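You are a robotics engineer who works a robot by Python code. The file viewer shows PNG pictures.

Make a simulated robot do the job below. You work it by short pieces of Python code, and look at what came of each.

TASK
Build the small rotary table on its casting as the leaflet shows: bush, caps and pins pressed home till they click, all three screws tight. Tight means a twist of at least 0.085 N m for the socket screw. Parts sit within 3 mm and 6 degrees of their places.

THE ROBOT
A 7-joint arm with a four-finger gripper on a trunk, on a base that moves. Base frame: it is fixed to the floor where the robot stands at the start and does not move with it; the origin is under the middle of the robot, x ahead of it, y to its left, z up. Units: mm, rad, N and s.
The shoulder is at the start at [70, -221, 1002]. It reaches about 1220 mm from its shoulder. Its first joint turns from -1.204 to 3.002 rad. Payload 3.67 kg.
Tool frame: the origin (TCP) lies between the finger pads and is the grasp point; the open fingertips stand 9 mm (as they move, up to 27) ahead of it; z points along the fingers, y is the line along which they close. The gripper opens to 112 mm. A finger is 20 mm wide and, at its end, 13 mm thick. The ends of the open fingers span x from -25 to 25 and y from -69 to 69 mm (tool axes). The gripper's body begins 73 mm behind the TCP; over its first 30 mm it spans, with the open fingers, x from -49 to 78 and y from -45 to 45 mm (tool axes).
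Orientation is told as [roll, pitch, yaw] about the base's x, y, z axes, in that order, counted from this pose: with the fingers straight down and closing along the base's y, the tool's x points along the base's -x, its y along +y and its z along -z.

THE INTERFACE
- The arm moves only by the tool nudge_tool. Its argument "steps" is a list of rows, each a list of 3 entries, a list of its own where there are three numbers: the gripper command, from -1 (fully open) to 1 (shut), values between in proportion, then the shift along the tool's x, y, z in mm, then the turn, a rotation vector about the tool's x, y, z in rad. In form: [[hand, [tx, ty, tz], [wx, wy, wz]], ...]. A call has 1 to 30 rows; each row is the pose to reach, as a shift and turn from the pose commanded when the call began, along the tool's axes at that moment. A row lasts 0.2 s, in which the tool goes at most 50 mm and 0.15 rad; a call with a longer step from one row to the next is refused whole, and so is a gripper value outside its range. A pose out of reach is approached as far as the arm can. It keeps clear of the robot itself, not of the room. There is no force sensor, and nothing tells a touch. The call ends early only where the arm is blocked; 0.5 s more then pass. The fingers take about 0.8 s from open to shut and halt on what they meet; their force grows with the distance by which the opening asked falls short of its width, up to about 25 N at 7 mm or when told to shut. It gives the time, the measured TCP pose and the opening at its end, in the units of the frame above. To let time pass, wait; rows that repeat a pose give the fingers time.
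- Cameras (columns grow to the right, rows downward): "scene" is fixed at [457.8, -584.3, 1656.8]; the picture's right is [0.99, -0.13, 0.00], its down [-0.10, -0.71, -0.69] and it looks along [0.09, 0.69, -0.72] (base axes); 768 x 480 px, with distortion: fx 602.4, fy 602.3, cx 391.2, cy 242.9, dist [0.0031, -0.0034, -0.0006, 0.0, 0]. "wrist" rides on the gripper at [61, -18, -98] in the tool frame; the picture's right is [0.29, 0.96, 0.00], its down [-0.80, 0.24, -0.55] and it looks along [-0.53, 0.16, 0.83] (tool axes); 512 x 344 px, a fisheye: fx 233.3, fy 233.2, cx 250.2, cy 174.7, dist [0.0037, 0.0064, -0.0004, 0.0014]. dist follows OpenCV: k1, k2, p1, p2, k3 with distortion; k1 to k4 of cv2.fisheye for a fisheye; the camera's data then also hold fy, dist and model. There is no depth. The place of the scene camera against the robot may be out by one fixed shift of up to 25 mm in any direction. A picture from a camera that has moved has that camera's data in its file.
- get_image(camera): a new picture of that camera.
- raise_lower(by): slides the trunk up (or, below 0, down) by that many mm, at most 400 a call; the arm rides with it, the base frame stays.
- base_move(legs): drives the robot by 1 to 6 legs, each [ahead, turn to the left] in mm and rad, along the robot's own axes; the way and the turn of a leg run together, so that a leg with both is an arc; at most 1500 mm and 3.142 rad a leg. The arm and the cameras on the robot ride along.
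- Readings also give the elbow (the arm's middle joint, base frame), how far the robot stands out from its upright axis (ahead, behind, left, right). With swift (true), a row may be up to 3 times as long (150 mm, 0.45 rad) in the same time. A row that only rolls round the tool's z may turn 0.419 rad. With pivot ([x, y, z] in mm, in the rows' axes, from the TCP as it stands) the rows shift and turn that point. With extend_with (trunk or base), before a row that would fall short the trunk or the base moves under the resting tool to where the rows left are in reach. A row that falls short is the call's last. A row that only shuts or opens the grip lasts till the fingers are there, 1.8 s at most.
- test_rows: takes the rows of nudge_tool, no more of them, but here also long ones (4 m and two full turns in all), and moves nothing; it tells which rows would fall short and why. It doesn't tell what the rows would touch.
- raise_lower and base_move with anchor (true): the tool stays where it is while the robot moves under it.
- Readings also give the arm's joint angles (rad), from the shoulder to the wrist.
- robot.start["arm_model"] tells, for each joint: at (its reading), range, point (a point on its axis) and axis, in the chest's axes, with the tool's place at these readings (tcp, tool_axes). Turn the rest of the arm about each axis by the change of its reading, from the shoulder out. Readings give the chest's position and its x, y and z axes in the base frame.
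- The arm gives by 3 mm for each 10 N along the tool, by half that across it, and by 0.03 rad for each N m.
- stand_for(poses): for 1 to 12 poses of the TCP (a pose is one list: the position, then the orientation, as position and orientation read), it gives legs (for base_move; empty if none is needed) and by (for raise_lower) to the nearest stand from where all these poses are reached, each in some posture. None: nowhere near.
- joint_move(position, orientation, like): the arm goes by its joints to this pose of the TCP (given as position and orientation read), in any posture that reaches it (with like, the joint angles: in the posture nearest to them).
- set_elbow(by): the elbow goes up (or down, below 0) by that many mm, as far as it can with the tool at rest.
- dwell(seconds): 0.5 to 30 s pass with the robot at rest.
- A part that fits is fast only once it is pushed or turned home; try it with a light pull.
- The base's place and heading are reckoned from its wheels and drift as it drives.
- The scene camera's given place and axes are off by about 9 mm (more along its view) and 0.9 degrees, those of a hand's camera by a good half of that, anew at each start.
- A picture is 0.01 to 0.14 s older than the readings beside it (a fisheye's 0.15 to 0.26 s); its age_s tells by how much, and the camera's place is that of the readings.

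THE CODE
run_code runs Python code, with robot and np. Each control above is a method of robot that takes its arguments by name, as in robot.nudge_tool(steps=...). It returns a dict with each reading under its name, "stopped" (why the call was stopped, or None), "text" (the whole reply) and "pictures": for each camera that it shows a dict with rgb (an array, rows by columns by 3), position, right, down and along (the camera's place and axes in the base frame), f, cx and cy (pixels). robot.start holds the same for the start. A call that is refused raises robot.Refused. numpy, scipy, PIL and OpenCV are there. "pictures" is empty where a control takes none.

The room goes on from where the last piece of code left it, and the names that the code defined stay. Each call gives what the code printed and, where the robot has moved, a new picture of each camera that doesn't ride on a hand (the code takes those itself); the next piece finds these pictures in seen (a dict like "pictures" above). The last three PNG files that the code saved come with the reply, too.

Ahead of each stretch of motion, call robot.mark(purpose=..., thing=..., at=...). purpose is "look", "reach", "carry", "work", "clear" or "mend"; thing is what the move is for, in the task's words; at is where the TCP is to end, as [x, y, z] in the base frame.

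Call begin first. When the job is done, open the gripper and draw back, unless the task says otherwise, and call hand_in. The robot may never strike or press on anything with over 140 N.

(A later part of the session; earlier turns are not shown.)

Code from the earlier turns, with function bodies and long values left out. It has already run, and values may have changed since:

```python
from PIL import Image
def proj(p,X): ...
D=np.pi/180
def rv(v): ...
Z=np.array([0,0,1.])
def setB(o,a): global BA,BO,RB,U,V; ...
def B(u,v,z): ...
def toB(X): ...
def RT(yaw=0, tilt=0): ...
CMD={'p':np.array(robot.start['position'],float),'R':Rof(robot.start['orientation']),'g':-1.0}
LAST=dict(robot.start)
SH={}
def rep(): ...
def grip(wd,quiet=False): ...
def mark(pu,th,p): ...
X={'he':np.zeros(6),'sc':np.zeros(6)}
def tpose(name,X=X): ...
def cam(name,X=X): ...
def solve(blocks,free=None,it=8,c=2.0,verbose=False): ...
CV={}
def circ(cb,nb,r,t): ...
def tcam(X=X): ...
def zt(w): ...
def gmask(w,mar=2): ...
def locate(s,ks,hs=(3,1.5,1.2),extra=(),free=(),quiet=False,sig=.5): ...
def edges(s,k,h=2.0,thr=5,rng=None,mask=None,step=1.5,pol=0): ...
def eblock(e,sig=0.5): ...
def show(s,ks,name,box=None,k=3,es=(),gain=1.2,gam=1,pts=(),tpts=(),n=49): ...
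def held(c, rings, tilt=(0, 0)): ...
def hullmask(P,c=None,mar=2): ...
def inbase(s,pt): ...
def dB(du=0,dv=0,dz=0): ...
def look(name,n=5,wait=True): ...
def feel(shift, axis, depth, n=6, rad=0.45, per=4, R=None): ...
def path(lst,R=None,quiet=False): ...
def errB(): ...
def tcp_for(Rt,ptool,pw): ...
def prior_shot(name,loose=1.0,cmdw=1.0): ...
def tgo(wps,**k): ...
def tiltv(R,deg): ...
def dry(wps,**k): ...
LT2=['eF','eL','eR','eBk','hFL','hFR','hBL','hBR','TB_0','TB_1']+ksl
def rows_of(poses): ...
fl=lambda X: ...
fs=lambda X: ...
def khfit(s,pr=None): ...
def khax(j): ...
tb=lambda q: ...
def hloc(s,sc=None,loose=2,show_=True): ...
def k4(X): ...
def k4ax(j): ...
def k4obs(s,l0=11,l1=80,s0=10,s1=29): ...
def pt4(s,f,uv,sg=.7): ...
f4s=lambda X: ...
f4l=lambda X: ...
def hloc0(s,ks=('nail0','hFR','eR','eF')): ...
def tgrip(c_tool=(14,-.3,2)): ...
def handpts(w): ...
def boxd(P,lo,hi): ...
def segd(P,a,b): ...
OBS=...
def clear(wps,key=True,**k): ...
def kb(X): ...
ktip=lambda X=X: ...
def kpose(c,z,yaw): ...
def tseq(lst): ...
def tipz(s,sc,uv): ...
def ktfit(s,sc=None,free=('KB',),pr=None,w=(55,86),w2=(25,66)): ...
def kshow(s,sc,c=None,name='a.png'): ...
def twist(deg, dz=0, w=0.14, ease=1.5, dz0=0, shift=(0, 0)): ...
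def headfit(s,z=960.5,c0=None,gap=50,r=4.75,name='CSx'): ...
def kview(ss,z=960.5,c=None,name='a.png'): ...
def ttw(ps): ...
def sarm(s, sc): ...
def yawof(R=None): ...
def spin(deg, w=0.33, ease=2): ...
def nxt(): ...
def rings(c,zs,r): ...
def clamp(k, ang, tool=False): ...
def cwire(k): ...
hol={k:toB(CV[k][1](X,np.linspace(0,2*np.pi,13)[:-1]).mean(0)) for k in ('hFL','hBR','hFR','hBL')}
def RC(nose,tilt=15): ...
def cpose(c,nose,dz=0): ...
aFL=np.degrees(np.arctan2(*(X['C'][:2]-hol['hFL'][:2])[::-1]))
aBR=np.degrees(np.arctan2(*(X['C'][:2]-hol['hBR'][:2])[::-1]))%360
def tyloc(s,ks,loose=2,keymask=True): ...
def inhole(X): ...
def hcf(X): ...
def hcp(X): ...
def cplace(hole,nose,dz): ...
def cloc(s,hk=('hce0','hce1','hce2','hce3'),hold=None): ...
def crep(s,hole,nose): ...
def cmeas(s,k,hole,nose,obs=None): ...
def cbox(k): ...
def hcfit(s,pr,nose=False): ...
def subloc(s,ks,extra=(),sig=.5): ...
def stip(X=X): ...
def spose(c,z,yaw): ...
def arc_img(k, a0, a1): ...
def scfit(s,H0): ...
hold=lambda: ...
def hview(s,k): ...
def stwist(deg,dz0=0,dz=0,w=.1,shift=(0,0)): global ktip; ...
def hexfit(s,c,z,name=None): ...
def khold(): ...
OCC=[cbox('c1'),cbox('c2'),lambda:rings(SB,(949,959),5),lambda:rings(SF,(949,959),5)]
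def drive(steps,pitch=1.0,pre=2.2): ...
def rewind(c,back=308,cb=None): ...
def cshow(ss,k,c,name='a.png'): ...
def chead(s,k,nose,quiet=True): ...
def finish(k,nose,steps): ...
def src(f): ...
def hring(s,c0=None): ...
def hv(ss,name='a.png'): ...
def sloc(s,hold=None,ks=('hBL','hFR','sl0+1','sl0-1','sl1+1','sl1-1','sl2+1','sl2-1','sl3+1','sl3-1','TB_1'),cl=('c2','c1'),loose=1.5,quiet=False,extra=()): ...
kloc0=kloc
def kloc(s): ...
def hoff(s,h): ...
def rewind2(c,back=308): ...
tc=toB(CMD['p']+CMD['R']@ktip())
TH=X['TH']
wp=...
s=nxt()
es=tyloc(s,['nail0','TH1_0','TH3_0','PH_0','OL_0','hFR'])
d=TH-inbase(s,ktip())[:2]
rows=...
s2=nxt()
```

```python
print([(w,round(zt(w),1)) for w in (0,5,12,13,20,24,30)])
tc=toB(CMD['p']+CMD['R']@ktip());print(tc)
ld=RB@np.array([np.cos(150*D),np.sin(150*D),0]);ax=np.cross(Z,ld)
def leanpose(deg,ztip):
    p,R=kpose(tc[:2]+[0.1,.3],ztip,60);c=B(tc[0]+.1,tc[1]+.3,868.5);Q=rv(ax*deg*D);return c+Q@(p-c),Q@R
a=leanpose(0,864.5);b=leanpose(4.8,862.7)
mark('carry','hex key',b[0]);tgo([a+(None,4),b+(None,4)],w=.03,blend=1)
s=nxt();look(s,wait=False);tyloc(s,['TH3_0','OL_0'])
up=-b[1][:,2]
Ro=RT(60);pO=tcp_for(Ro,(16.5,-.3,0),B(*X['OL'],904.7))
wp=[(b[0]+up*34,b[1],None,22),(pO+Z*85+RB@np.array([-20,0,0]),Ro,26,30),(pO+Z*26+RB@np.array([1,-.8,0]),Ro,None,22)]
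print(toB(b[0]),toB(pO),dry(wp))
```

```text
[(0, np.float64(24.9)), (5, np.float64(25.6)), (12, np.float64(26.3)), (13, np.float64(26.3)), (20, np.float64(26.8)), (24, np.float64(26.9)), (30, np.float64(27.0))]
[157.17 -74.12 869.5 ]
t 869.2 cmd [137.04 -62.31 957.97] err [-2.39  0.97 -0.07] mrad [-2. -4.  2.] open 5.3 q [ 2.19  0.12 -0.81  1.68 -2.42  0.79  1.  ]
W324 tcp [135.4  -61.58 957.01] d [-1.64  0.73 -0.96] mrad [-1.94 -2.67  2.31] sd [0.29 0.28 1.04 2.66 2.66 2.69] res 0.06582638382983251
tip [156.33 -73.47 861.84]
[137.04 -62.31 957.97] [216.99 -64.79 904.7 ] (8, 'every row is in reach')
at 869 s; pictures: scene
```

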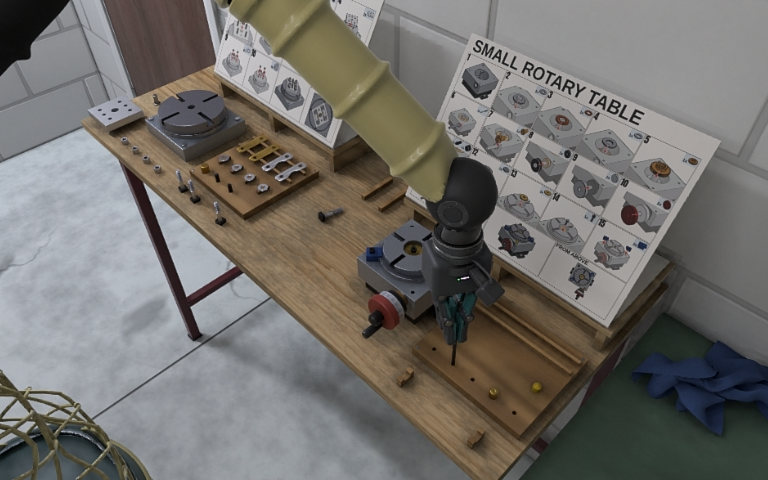

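```python
mark('clear','hex key',wp[0][0]);grip(18)
mark('reach','brass oiler',pO);tgo(wp,blend=14)
s=nxt();look(s);es=locate(s,['PH_0','TH3_0','OL_0','OL_1','PT_0']);print([(e['k'],len(e['t'])) for e in es])
print(inbase(s,(16.5,-.3,0)),X['OL'])
uv=proj(cam(s),B(*X['OL'],885))[0].round().astype(int)
show(s,['TH3_0','PH_0','OL_0','OL_1','OL_2','PT_0','PT_1'],'a.png',box=(uv[0]-110,max(0,uv[1]-110),uv[0]+70,uv[1]+70),k=6,gain=1.5,n=13,es=es)
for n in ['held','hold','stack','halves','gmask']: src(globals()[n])
```

```text
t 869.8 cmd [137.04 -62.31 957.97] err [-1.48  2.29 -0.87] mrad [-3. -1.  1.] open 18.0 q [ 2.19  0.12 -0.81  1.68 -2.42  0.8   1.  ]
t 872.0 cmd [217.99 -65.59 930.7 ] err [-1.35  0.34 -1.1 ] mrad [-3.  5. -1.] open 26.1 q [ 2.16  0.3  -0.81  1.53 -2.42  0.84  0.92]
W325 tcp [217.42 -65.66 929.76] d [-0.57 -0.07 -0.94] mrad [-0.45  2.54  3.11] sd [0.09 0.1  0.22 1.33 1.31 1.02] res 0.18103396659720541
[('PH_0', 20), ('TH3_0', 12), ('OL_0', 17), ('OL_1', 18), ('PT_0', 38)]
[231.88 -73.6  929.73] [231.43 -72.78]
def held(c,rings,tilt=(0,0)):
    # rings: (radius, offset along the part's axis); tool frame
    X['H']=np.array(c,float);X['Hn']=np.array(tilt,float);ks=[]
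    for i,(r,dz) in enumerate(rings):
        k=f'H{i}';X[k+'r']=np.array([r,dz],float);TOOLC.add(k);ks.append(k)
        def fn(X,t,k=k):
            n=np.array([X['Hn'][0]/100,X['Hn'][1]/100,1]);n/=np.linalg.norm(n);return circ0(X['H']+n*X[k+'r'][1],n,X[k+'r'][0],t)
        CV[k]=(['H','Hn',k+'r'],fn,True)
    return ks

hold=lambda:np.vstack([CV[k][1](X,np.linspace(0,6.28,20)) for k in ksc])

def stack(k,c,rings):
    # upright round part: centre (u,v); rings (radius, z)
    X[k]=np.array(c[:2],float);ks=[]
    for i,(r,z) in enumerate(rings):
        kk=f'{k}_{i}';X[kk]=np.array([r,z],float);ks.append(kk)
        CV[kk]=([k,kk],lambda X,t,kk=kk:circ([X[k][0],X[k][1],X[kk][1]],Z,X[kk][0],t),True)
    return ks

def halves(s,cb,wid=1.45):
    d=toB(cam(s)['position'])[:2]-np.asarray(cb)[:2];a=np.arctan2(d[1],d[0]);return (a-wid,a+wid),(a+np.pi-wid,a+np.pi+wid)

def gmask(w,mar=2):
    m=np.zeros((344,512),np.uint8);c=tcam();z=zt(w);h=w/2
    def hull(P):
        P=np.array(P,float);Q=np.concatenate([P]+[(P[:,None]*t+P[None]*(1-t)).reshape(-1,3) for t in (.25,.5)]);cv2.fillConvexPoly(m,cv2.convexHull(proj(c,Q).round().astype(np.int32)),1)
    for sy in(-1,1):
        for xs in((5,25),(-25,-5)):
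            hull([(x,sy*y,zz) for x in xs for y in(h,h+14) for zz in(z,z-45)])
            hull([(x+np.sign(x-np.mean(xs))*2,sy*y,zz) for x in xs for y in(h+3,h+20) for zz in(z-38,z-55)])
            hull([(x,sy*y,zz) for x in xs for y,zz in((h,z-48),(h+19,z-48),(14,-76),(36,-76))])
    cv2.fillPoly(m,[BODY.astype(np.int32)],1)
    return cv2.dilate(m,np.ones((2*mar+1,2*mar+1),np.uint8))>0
at 873 s; pictures: scene, a.png
```

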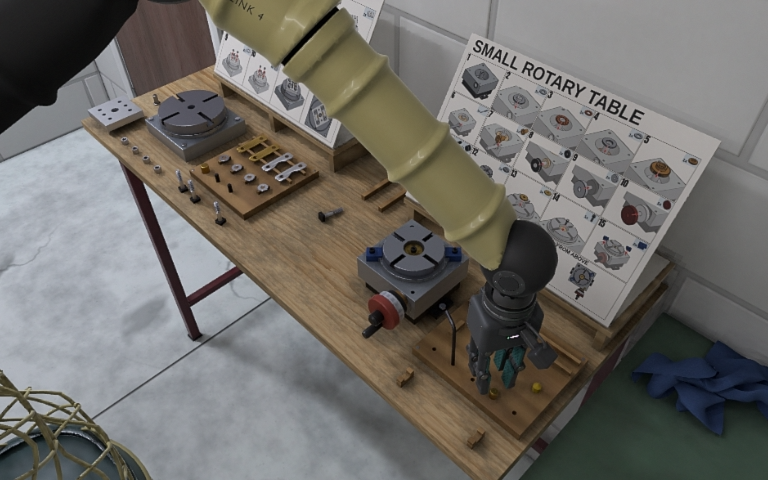

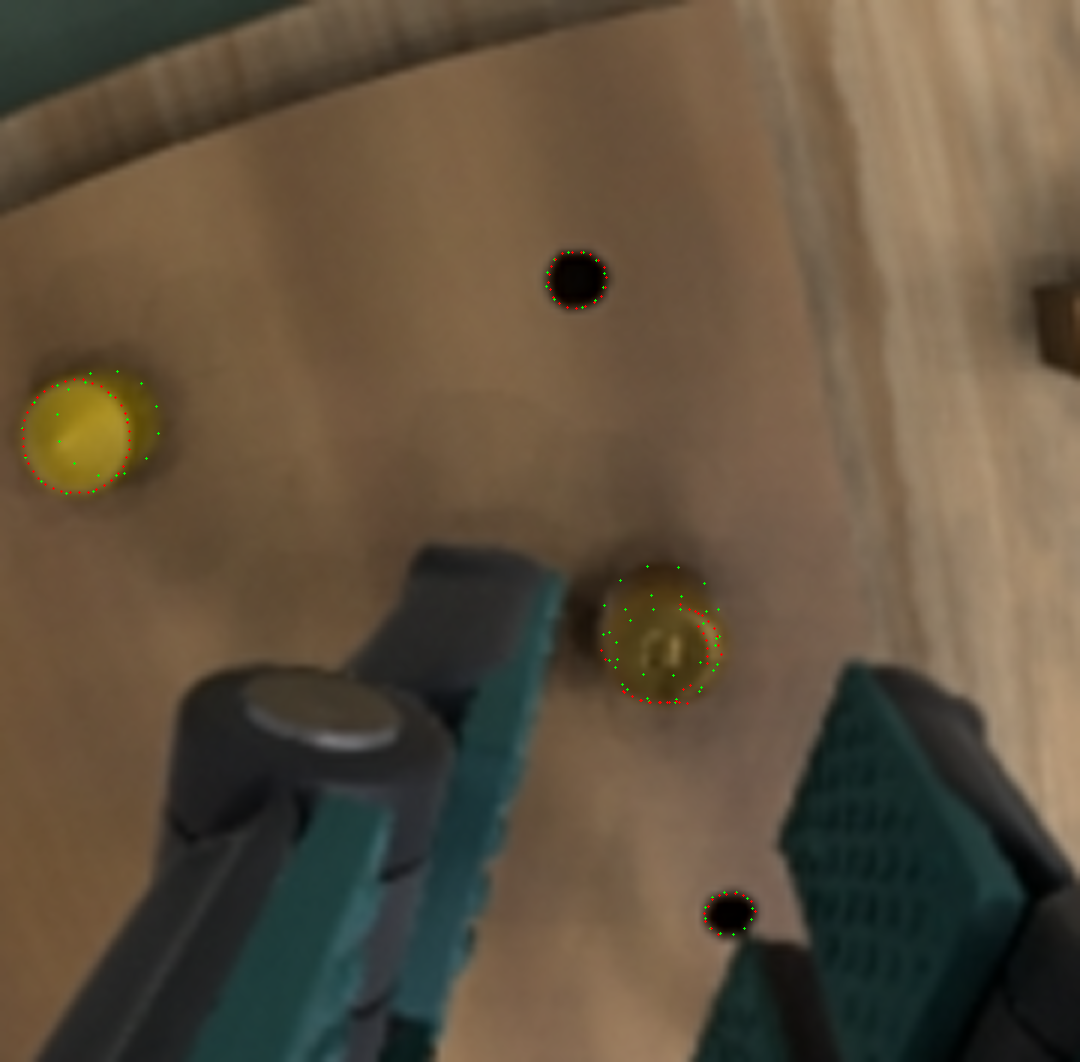

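```python
d=X['OL']-inbase(s,(16.5,-.3,0))[:2]
pg=dB(d[0],d[1],-25.2)
mark('reach','brass oiler',pg);tgo([(pg,None,20,12)])
s=nxt();look(s,wait=False);es=locate(s,['PH_0','OL_0','PT_0']);print(inbase(s,(16.5,-.3,0)),X['OL'])
grip(0)
s=nxt();look(s);es=locate(s,['PH_0','PT_0']);t,R=tpose(s);cO=R.T@(B(*X['OL'],888.5)-t);print('oiler top in tool',cO)
print(X['OL_0'],X['OL_1'],X['OL_2'])
uv=proj(cam(s),B(*X['OL'],885))[0].round().astype(int)
show(s,['OL_0','OL_1','OL_2'],'a.png',box=(uv[0]-40,max(0,uv[1]-40),uv[0]+40,uv[1]+40),k=10,gain=2,n=17,es=es)
```

```text
t 873.8 cmd [217.53 -64.76 905.5 ] err [-1.71  0.27 -0.3 ] mrad [-3.  5. -1.] open 19.9 q [ 2.13  0.33 -0.79  1.52 -2.41  0.81  0.92]
W326 tcp [216.86 -64.23 904.04] d [-0.67  0.53 -1.46] mrad [-1.83  5.05  3.5 ] sd [0.07 0.08 0.19 1.34 1.33 1.04] res 0.1540561029437415
[231.33 -72.17 903.98] [231.43 -72.78]
t 874.3 cmd [217.53 -64.76 905.5 ] err [-1.27  0.18 -0.7 ] mrad [-5.  6. -1.] open 13.2 q [ 2.13  0.33 -0.79  1.52 -2.41  0.81  0.92]
W327 tcp [217.01 -64.43 904.26] d [-0.53  0.33 -1.24] mrad [-3.3   5.87  2.1 ] sd [0.08 0.09 0.23 1.35 1.34 1.14] res 0.12794202484994316
oiler top in tool [16.71 -0.04 15.7 ]
[  5.14 888.49] [  5.8  885.75] [  6.42 875.68]
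at 875 s; pictures: scene, a.png
```

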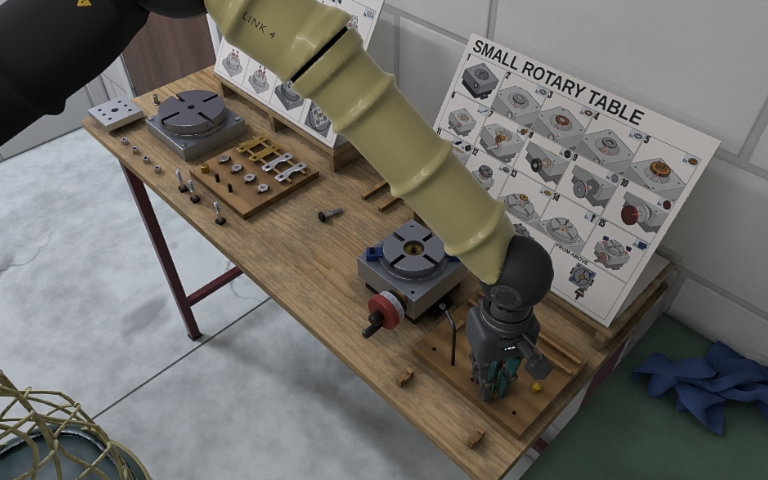

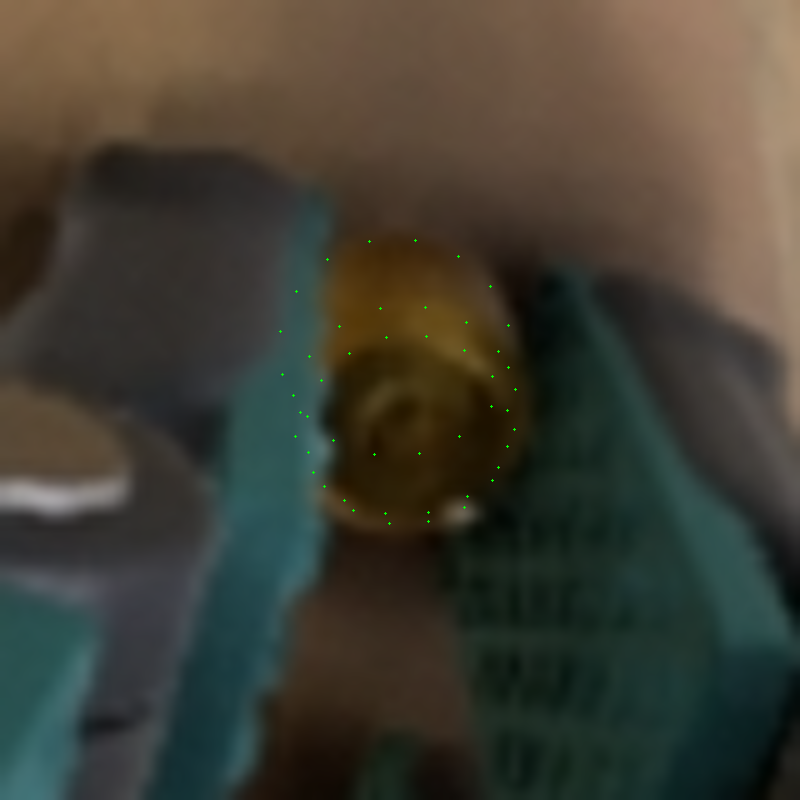

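```python
ksc=held((16.65,-.15,15.7),[(5.3,0),(6.55,2.0),(6.55,13.0)])
OBS['key']=OBS['tray']
print(OBS['tray'],OBS['cl1'])
del OBS['key']
hBL=hol['hBL'][:2]
pH=tcp_for(RT(56),(16.65,-.15,28.8),B(*hBL,952.5))+RB@np.array([0,-.6,0])
wp=[(dB(0,0,20),None,None,8),(B(212,-45,1005),RT(59),None,30),(B(90,20,1022),RT(58),None,40),(pH+Z*34,RT(56),None,32),(pH,RT(56),None,14)]
print(dry(wp),clear(wp,key=False))
mark('carry','brass oiler',pH);tgo(wp)
s=nxt();look(s);es=sloc(s,hold());
print('stem at',inbase(s,(16.65,-.15,28.8)),inbase(s,(16.65,-.15,40)),'hole',hBL)
uv=proj(tcam(),np.array([16.65,0,28.]))[0].round().astype(int)
a=show(s,ksc+['hBL','eL','eBk'],None,box=(uv[0]-35,uv[1]-45,uv[0]+35,uv[1]+35),k=9,gain=2,n=17,es=es)
b=show(s,LT2,None,box=(uv[0]-130,0,uv[0]+110,240),k=3,gain=1.6,n=17,es=es)
Image.fromarray(np.hstack([a,b])).save('a.png')
```

```text
((90, -96, 860), (300, 90, 875)) ((34, 36, 935), (60, 62, 949))
(18, 'every row is in reach') {'bench': (23.0, 0), 'cast': (21.1, 17), 'table': (12.7, 17), 'handle': (119.5, 0), 'tray': (8.0, 0), 'cl1': (45.1, 11), 'cl2': (68.8, 17), 'sc2': (76.4, 16), 'sc1': (35.4, 11), 'hw': (92.8, 10), 'leaf': (34.9, 17)}
t 878.9 cmd [-64.91  60.18 981.3 ] err [-1.89  1.36  0.2 ] mrad [-1.  3.  0.] open 12.8 q [ 2.17 -0.14 -0.7   1.59 -2.31  0.94  1.32]
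W328 d [ 0.38 -1.22 -0.88] mrad [ 0.53 -0.22 -2.5 ] sd [0.07 0.07 0.26] res 0.13 [('sl1+1', 28), ('sl1-1', 28), ('sl2+1', 25), ('sl2-1', 25), ('sl3-1', 13), ('TB_1', 67), ('c2e0', 19), ('c2e3', 16)]
stem at [-50.66  49.75 951.62] [-50.65  49.75 940.42] hole [-51.02  51.59]
at 879 s; pictures: scene, a.png
```

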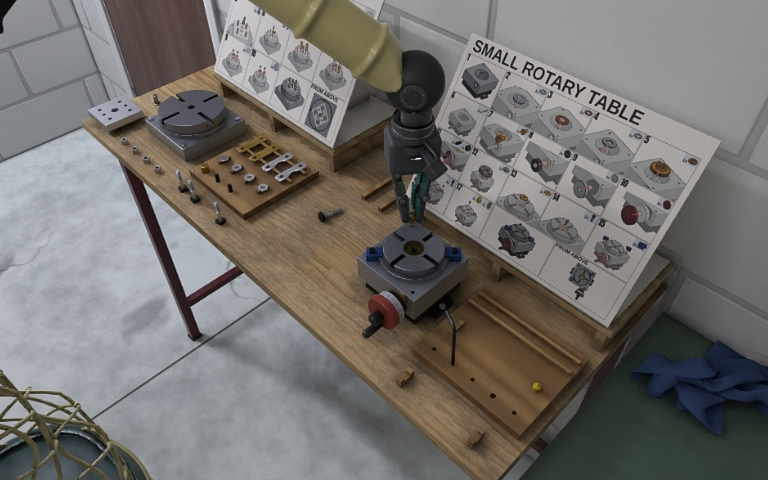

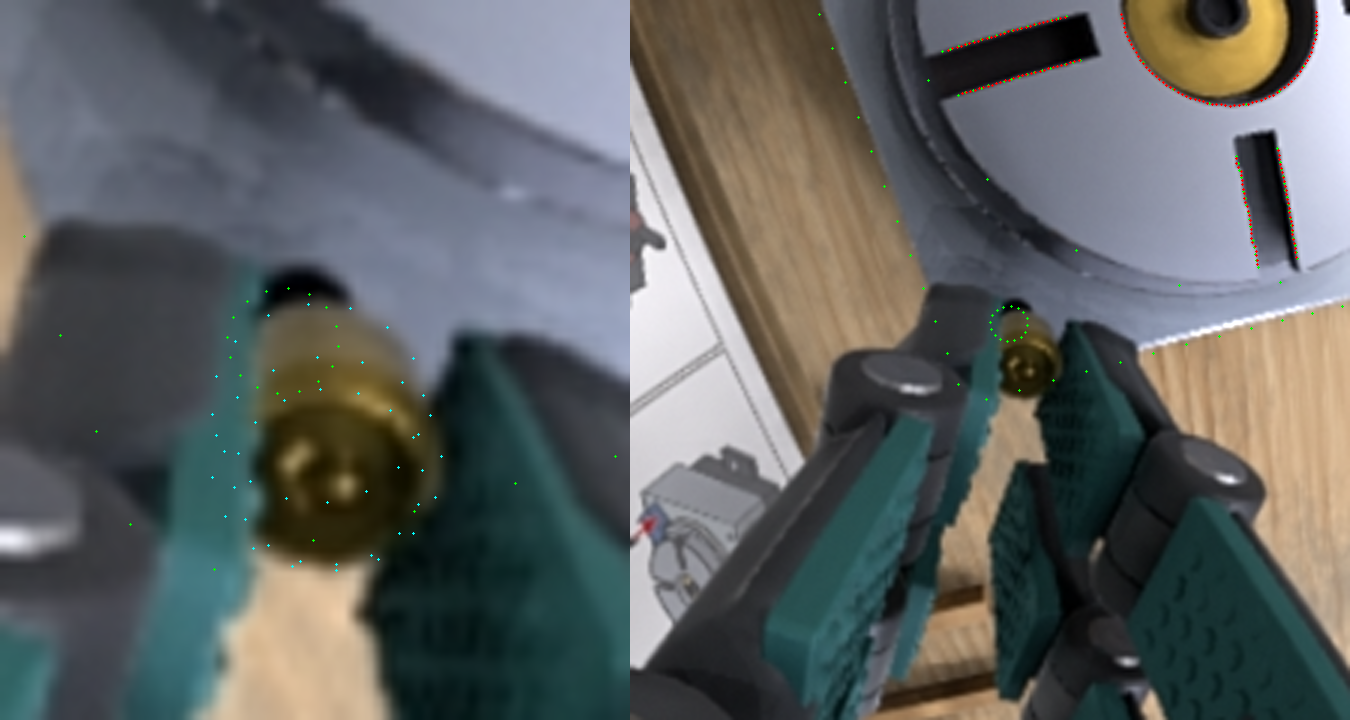

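```python
print(CV['hBL'][0],[X[k] for k in CV['hBL'][0]])
X['T'+s][:3]=RB@np.array([-1.4,.6,0])
SH[s]['hmask']=SH[s]['mask']|hullmask(hold(),mar=0)
gm0=gmask(12.8,0)|hullmask(hold(),mar=0)
for h in (2.5,1.5,1.2):
    eh=edges(s,'hBL',h,mask=gm0,step=.7);es=[e for e in [edges(s,k,h) for k in ['eL','eBk','TB_0','TB_1','sl1+1','sl1-1','sl2+1','sl2-1']] if e]
    sd=solve([SH[s]['prior']]+([eblock(eh,.25)] if eh else [])+[eblock(e,1.0) for e in es],free=['T'+s],it=5)
print(X['T'+s][:3]@RB,X['T'+s][3:]@RB,[(e['k'],len(e['t']),round(np.median(eblock(e,1)[1](X)),2)) for e in es+[eh]])
print('stem at',inbase(s,(16.65,-.15,28.8)),'hole',hBL)
a=show(s,ksc+['hBL','eL','eBk'],None,box=(uv[0]-25,uv[1]-30,uv[0]+25,uv[1]+30),k=12,gain=2,n=25,es=[eh])
b=show(s,LT2,None,box=(uv[0]-130,0,uv[0]+230,240),k=3,gain=1.6,n=17,es=es)
Image.fromarray(np.hstack([a,b])).save('a.png')
```

```text
['C', 'hBL'] [array([ -0.71,   1.5 , 935.31,   2.34]), array([-51.02,  51.59,   3.83])]
[ 0.3  -0.16  1.89] [ 0.74  6.06 -2.59] [('eL', 69, np.float64(0.12)), ('eBk', 47, np.float64(0.57)), ('TB_0', 143, np.float64(-0.02)), ('TB_1', 63, np.float64(0.38)), ('sl1+1', 28, np.float64(-0.21)), ('sl1-1', 28, np.float64(-0.13)), ('sl2+1', 24, np.float64(0.14)), ('sl2-1', 25, np.float64(0.34)), ('hBL', 14, np.float64(0.28))]
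stem at [-50.91  50.82 954.3 ] hole [-51.02  51.59]
at 879 s; pictures: a.png
```

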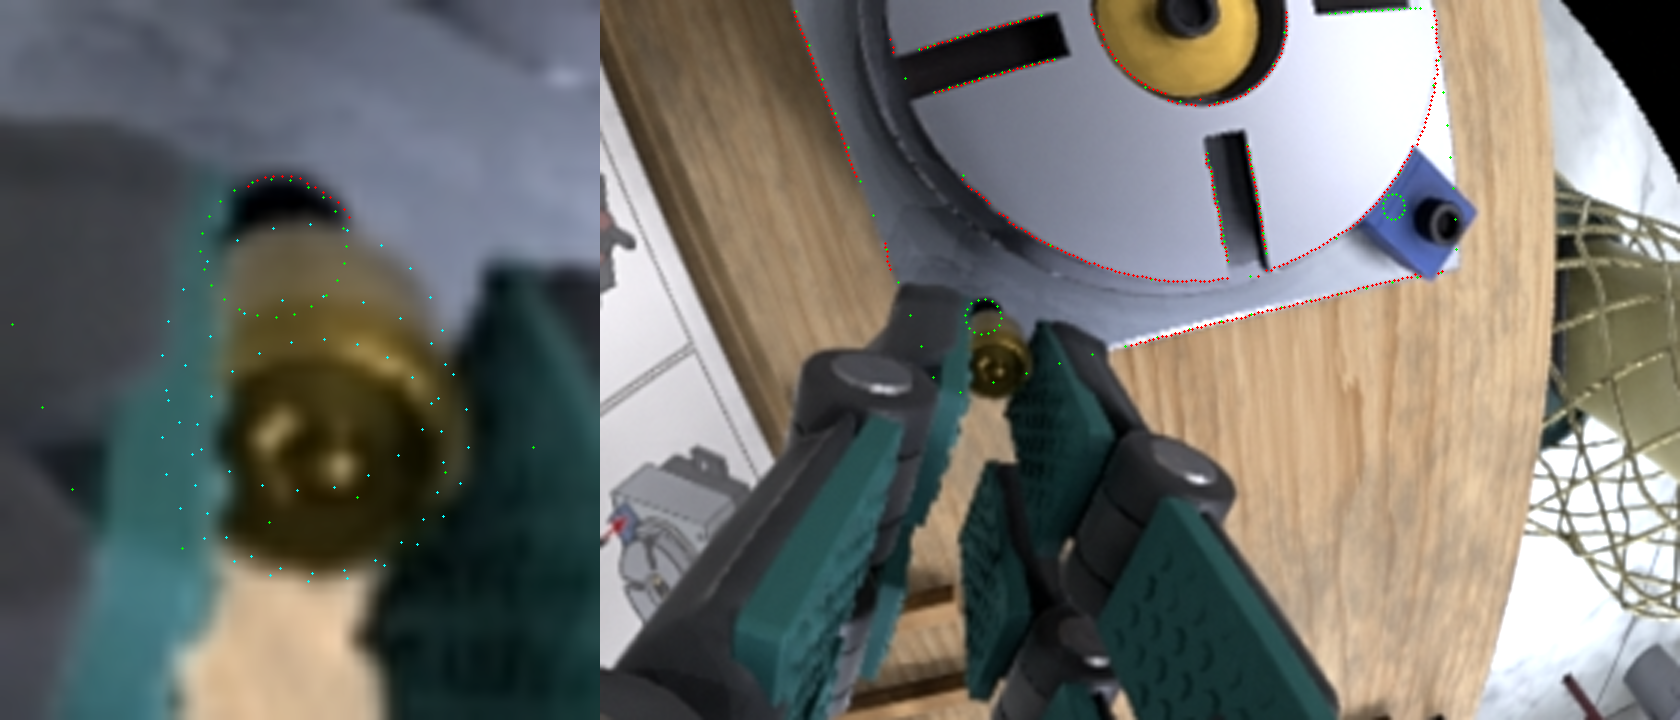

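```python
def oloc(s,hk,ks=('eL','eBk','TB_0','TB_1','sl1+1','sl1-1','sl2+1','sl2-1','sl0+1','sl0-1','sl3+1','sl3-1','eF','eR')):
    gm0=gmask(SH[s]['open'],0)|hullmask(hold(),mar=0);SH[s]['hmask']=SH[s]['mask']|hullmask(hold(),mar=2)
    for m in OCC: SH[s]['hmask']=SH[s]['hmask']|hullmask(m(),cam(s),mar=2)
    tm=hullmask(np.vstack([CV[k][1](X,np.linspace(0,6.28,60)) for k in ('TB_0','TB_2','TB_3')]),cam(s),mar=3)
    SH[s]['prior']=prior_shot(s,loose=1.5)
    for h in (3,1.5,1.2):
        eh=edges(s,hk,h,mask=gm0,step=.7) if hk else None;es=[e for e in [edges(s,k,h,mask=SH[s]['hmask']|tm) if k[0]=='e' else edges(s,k,h) for k in ks] if e]
        sd=solve([SH[s]['prior']]+([eblock(eh,.25)] if eh else [])+[eblock(e,1.0) for e in es],free=['T'+s],it=5)
    print(s,'d',X['T'+s][:3]@RB,X['T'+s][3:]@RB,'bottom',inbase(s,X['H']+[0,0,HB]),'read',errB(),'open',LAST['opening'])
    return es+([eh] if eh else [])
HB=13.1
mark('carry','brass oiler',dB(.1,.6,-14))
path([(.1,.4,-2),(.1,.6,-5.5)],quiet=True)
feel(np.zeros(3),-Z,8,n=6,rad=.35)
s=nxt();look(s);es=oloc(s,None)
def pv(ss,name='a.png',k=9):
    uv=proj(tcam(),X['H']+[0,0,9])[0].round().astype(int)
    Image.fromarray(np.hstack([show(s,ksc,None,box=(uv[0]-22,uv[1]-30,uv[0]+24,uv[1]+24),k=k,gain=2,n=13) for s in ss])).save(name)
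pv(['W328',s])
```

```text
t 881.8 cmd [-64.81  60.78 967.8 ] err [-2.5   0.27 -0.2 ] mrad [-4. -3. -1.] open 12.8 q [ 2.15 -0.13 -0.69  1.59 -2.31  0.91  1.32]
W329 d [-0.2  -0.09  1.18] [ 0.21  0.38 -5.23] bottom [-51.18  51.44 940.17] read [-2.57  0.19 -0.3 ] open 12.8
at 882 s; pictures: scene, a.png
```

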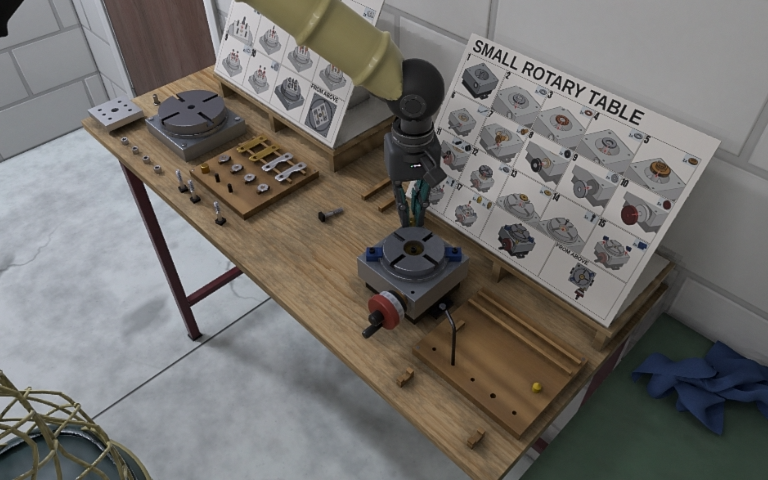

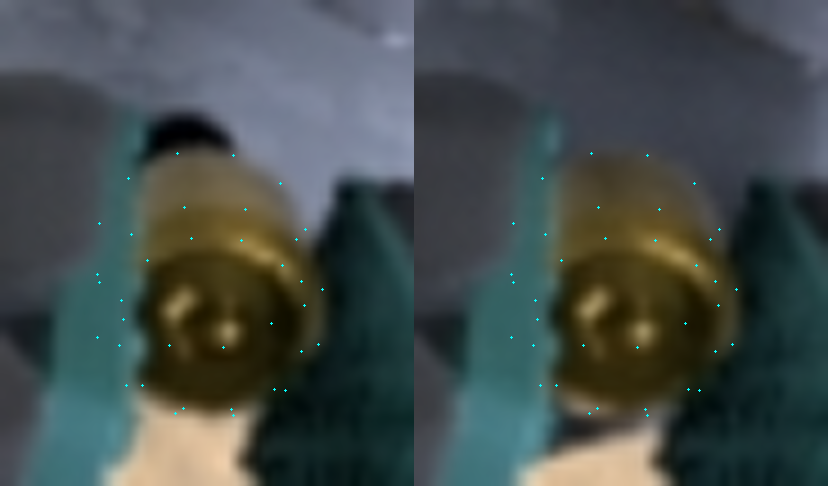

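```python
mark('work','brass oiler',dB(0,0,-13))
path([(0,0,-2),(0,0,-4),(0,0,-6),(0,0,-8),(0,0,-10),(0,0,-11.7),(0,0,-12.8)])
s=nxt();look(s);es=oloc(s,None);print('tcp z read',LAST['position'][2]);pv(['W329',s])
```

```text
t 883.7 cmd [-64.81  60.78 955.  ] err [-0.4   0.52  7.7 ] mrad [-3. -8.  0.] open 12.8 q [ 2.14 -0.13 -0.69  1.59 -2.31  0.91  1.32]
W330 d [0.13 0.14 6.66] [-3.6  -8.6  -1.96] bottom [-50.56  51.6  933.01] read [-0.54  0.51  7.6 ] open 12.8
tcp z read 962.6
at 884 s; pictures: scene, a.png
```

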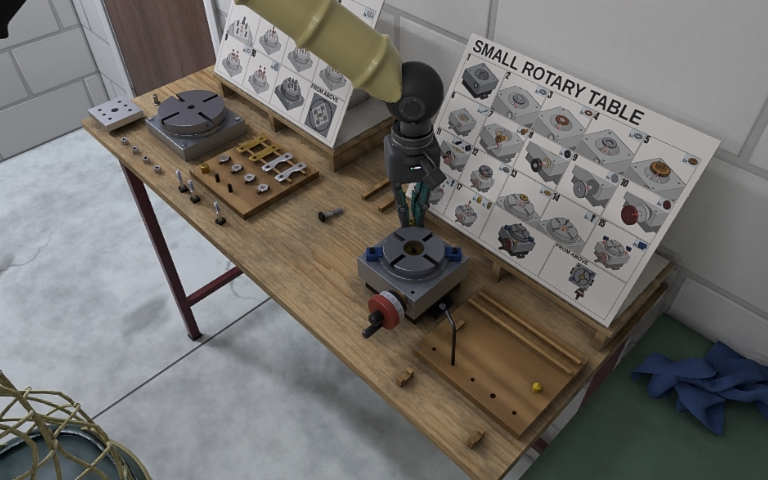

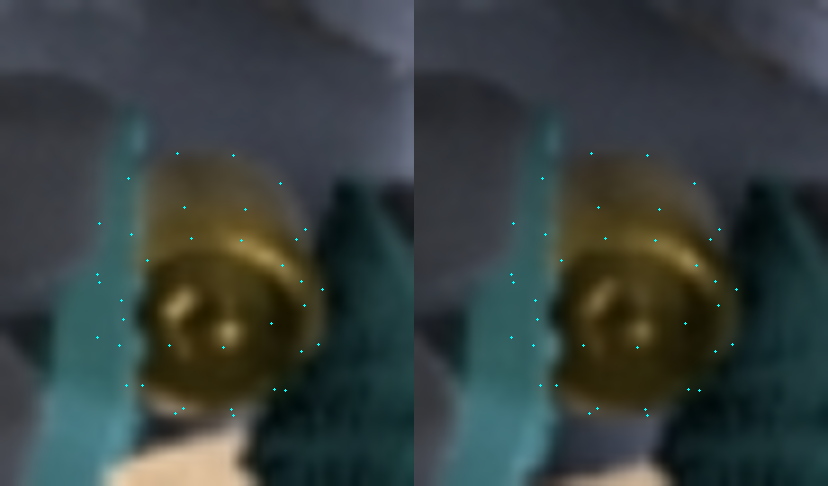

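```python
mark('work','brass oiler',dB(0,0,11))
path([(0,0,3),(0,0,6),(0,0,8.5),(0,0,10.3),(0,0,11.3)])
s=nxt();look(s);es=oloc(s,None);print('tcp z read',LAST['position'][2]);pv(['W329','W330',s])
```

```text
t 885.4 cmd [-64.81  60.78 966.3 ] err [-0.32  0.46 -3.6 ] mrad [-1. -1.  0.] open 12.8 q [ 2.15 -0.13 -0.69  1.59 -2.3   0.91  1.31]
W331 d [ 0.19 -0.36 -1.62] [-0.64  3.37 -3.43] bottom [-50.86  51.16 935.84] read [-0.32  0.46 -3.6 ] open 12.8
tcp z read 962.7
at 886 s; pictures: scene, a.png
```

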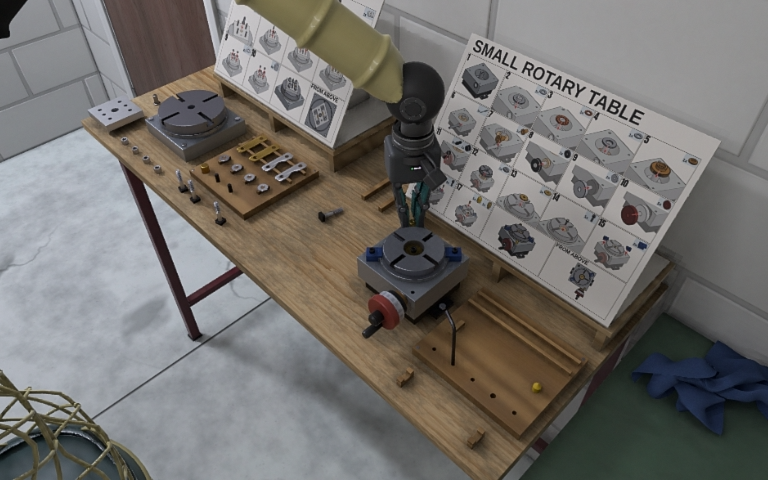

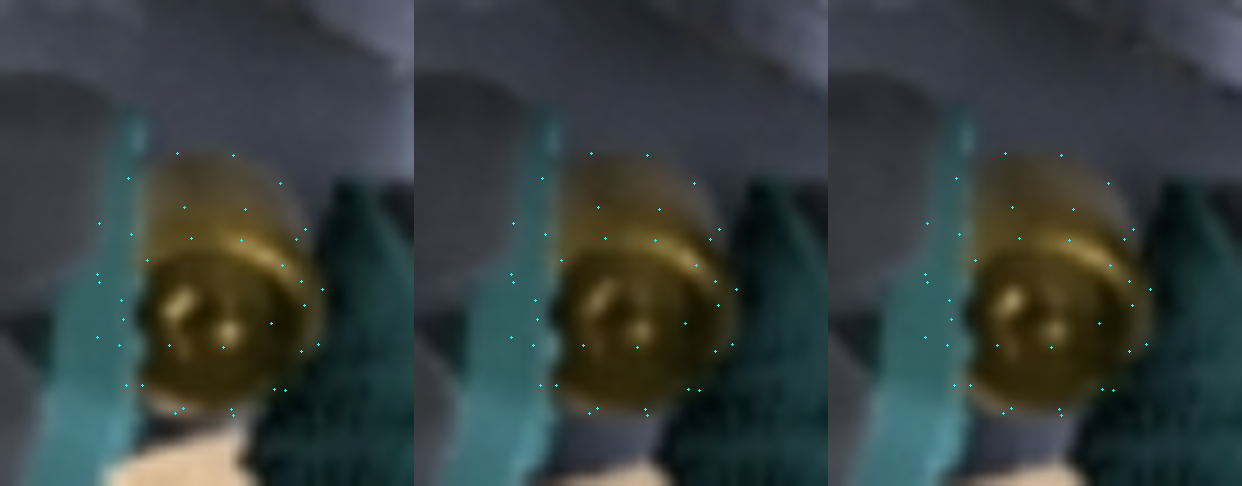

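```python
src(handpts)
hFR=hol['hFR'][:2]
def fpts(w,xs=((5,25),(-25,-5)),zlen=30):
    P=[]
    for x0,x1 in xs:
        for x in np.linspace(x0,x1,5):
            for sy in (-1,1):
                for y in np.linspace(w/2,w/2+13,4):
                    for z in np.linspace(zt(w)-zlen,zt(w),7): P.append((x,sy*y,z))
    return np.array(P)
def cyl(P,r,v0,v1):
    a=np.hypot(P[:,0]-37,P[:,2]-921)-r;b=np.maximum(v0-P[:,1],P[:,1]-v1);return np.where((a>0)|(b>0),np.hypot(np.maximum(a,0),np.maximum(b,0)),np.maximum(a,b)).min()
def vc(P,r,zt_):
    a=np.hypot(P[:,0]+.7,P[:,1]-1.3)-r;b=P[:,2]-zt_;return np.where((a>0)|(b>0),np.hypot(np.maximum(a,0),np.maximum(b,0)),np.maximum(a,b)).min()
for xh in (16.5,19):
  for yaw in (225,235,245,250,255,260,270):
    R=RT(yaw);p=tcp_for(R,(xh,-.2,29.0),B(*hFR,935.3));o=[]
    for w in (11.8,17):
        P=np.array([toB(p+R@q) for q in fpts(w)]);o.append([round(x,1) for x in (vc(P,54.6,943.8),vc(P,48.6,958.8),cyl(P,14,-71,-60),cyl(P,21,-80,-70),cyl(P,26,-96,-78),cyl(P,29,-111,-92))])
    print(xh,yaw,*[np.array(x) for x in o])
s0='W321'
CV['tmpc']=([],lambda X,t:np.vstack([circ([37,v,921],(0,1,0),r,t) for r,v in ((14,-62),(14,-70),(21,-70),(21,-78),(26,-78),(26,-92))]),True)
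show('W321',['tmpc'],'a.png',box=(130,0,260,70),k=9,gain=1.6,n=60)
```

```text
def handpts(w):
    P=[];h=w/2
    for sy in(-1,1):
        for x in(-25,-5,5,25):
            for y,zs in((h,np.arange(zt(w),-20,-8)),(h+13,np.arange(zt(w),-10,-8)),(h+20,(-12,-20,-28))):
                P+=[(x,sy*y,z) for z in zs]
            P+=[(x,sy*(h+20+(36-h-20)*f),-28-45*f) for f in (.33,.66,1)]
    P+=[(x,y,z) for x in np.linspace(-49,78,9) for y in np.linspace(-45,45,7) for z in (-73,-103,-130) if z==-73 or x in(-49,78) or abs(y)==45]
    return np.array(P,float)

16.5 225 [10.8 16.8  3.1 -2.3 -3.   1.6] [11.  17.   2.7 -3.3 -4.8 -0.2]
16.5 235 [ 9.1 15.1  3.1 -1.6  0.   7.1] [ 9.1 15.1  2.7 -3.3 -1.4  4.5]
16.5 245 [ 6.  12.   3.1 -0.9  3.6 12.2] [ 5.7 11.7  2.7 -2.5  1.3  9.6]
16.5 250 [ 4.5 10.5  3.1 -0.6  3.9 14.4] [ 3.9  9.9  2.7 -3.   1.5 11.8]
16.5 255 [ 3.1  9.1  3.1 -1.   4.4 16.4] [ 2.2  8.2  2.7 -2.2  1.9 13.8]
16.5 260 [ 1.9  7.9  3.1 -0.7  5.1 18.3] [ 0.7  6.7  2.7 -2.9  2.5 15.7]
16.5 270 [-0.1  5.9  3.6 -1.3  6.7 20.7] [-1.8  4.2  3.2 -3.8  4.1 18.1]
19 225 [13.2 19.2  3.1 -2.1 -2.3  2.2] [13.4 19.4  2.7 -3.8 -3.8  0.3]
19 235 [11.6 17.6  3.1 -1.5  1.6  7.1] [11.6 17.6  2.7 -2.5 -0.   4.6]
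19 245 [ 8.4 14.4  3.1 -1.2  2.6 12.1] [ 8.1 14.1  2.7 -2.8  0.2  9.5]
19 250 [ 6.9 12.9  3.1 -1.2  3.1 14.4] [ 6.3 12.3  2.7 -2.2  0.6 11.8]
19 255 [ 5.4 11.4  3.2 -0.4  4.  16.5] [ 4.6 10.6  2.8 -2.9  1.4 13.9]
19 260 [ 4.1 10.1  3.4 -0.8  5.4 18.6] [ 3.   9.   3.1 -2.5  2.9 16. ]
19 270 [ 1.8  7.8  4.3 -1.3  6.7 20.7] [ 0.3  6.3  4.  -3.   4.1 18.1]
at 886 s; pictures: a.png
```

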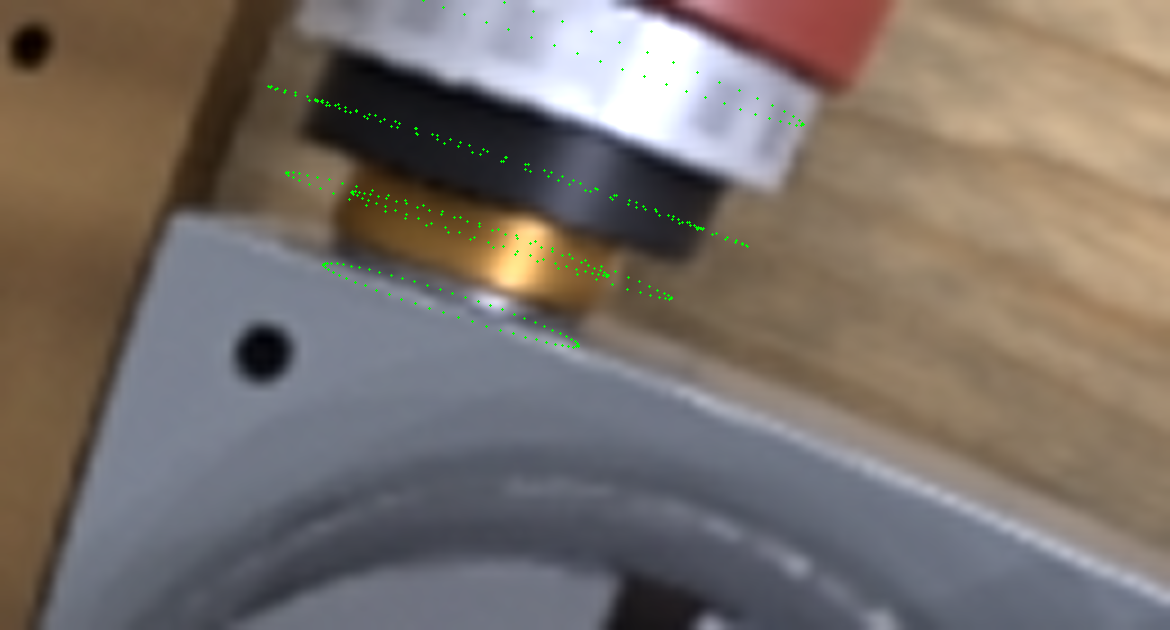

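```python
for xh in (16.5,19):
  for yaw in (225,235,245,250,255,260):
    R=RT(yaw);p=tcp_for(R,(xh,-.2,29.5),B(*hFR,935.3));o=[]
    for w in (11.8,16):
        P=np.array([toB(p+R@q) for q in fpts(w)]);o.append([round(x,1) for x in (vc(P,54.6,943.8),cyl(P,15.2,-74,-60),cyl(P,21,-84,-73.5),cyl(P,26,-96,-82.5),cyl(P,29,-111,-94))])
    print(xh,yaw,*[np.array(x) for x in o])
CV['tmpc']=([],lambda X,t:np.vstack([circ([37,v,921],(0,1,0),r,t) for r,v in ((15.2,-65),(21,-73.5),(26,-83),(29,-95))]),True)
show('W321',['tmpc'],'a.png',box=(130,0,260,70),k=9,gain=1.6,n=60)
Rk=tiltv(RT(180),85)
print(RB.T@Rk)
A=[(B(-60,55,1010),RT(60)),(B(100,0,1020),RT(130)),(B(255,-25,935),RT(200)),(B(200,-30,1010),RT(220)),(B(68,-57,965),RT(250)),(B(68,-57,1010),RT(250))]
for nm,rest in (('direct',[(B(110,-100,1030),tiltv(RT(215),25)),(B(145,-125,1010),tiltv(RT(190),58)),(B(152,-128,950),tiltv(RT(180),82)),(B(152,-94,915),Rk)]),):
    print(nm,robot.test_rows(steps=rows_of([(p,R,1) for p,R in A+rest]))['text'][:900])
print(robot.start['arm_model'])
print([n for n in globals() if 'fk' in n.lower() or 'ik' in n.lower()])
```

```text
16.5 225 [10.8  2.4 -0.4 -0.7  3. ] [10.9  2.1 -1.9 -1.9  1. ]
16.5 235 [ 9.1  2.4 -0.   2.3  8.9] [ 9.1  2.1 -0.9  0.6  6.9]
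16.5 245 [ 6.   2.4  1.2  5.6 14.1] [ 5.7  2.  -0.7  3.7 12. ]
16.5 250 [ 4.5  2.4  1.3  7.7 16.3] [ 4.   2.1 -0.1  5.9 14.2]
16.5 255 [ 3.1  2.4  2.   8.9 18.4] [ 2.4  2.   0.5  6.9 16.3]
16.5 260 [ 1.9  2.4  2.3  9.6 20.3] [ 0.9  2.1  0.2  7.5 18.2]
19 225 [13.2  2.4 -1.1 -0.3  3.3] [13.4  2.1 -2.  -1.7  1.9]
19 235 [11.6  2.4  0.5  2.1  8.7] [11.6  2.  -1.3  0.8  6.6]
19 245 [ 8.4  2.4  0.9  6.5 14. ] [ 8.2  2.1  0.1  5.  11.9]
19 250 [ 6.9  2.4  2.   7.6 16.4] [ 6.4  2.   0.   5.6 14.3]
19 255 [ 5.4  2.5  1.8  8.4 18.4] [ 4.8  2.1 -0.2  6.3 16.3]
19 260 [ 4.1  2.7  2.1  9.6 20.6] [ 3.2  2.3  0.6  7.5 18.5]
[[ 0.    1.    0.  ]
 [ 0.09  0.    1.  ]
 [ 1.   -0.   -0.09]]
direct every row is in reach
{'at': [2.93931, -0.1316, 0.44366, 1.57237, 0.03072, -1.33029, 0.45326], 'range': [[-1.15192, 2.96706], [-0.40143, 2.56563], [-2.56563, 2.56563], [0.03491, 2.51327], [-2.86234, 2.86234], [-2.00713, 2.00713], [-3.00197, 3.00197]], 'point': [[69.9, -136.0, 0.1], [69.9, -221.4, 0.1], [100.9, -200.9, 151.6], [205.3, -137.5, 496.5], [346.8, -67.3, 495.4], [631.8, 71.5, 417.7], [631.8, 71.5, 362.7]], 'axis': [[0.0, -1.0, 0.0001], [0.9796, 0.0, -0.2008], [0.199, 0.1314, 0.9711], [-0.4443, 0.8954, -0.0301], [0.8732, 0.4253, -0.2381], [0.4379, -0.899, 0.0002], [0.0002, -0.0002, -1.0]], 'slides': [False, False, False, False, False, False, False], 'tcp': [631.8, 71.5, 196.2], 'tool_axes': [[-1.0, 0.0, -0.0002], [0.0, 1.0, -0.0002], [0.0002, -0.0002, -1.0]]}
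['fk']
at 886 s; pictures: scene, a.png
```

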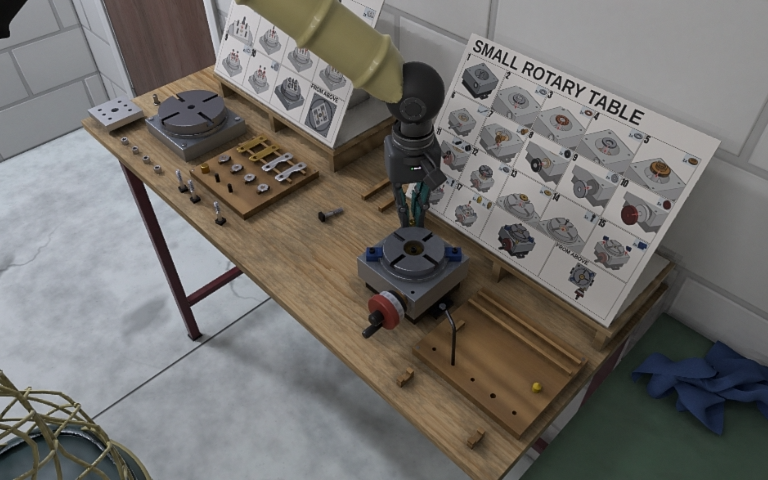

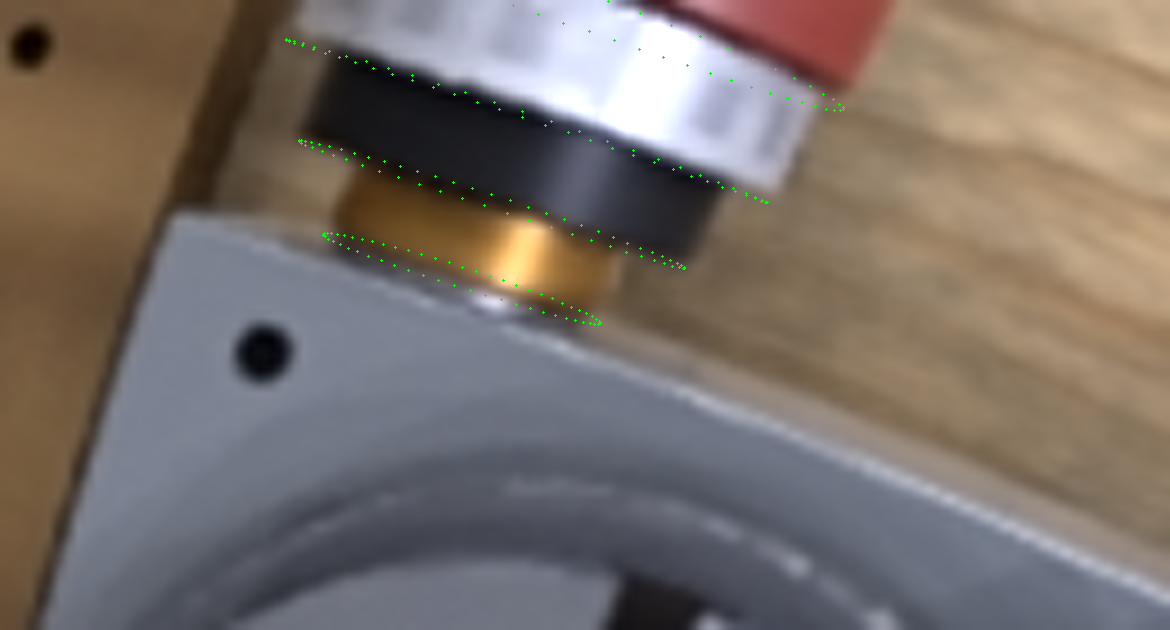

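```python
OBS['skey']=((116,-78,875),(160,-48,959))
mark('clear','brass oiler',dB(0,0,45))
path([(0,0,-2.8)],quiet=True);grip(21,quiet=True)
Rp=RT(205);pP=tcp_for(Rp,(18,-.2,0),B(*X['PT'],906.4))
wp=[(dB(0,0,42),None,None,18),(B(20,25,1030),RT(95),None,40),(B(200,-15,1015),RT(172),24,40),(pP+Z*62,Rp,None,32),(pP+Z*27+RB@np.array([.8,-.3,0]),Rp,None,16)]
print(dry(wp,w=.147),clear(wp,key=False))
mark('reach','yellow pointer',pP);tgo(wp,w=.147)
s=nxt();look(s);es=locate(s,['PH_0','TH3_0','PT_0','PT_1','nail0']);print([(e['k'],len(e['t'])) for e in es])
print(inbase(s,(18,-.2,0)),X['PT'],X['PT_0'],X['PT_1'])
uv=proj(cam(s),B(*X['PT'],885))[0].round().astype(int)
show(s,['TH3_0','PH_0','PT_0','PT_1'],'a.png',box=(uv[0]-90,max(0,uv[1]-60),uv[0]+90,uv[1]+110),k=6,gain=1.5,n=13,es=es)
```

```text
(24, 'every row is in reach') {'bench': (46.5, 25), 'cast': (7.1, 0), 'table': (7.0, 0), 'handle': (122.6, 11), 'tray': (31.5, 25), 'cl1': (48.2, 5), 'cl2': (60.3, 0), 'sc2': (66.8, 0), 'sc1': (40.3, 6), 'skey': (31.1, 18), 'hw': (76.7, 10), 'leaf': (20.1, 0)}
t 892.7 cmd [278.04 -37.18 933.4 ] err [-0.68  0.12 -1.8 ] mrad [-1.  3.  0.] open 23.6 q [ 2.11  0.4  -0.82  1.34 -2.48  0.92 -1.56]
W332 tcp [277.9  -36.48 931.5 ] d [-0.15  0.69 -1.9 ] mrad [-0.8   1.8   0.55] sd [0.1  0.12 0.24 1.3  1.26 0.99] res 0.16770910211555218
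[('TH3_0', 16), ('PT_0', 30), ('PT_1', 17), ('nail0', 11)]
[270.1  -20.26 931.5 ] [269.45 -20.65] [  5.95 886.01] [  5.95 875.98]
at 893 s; pictures: scene, a.png
```

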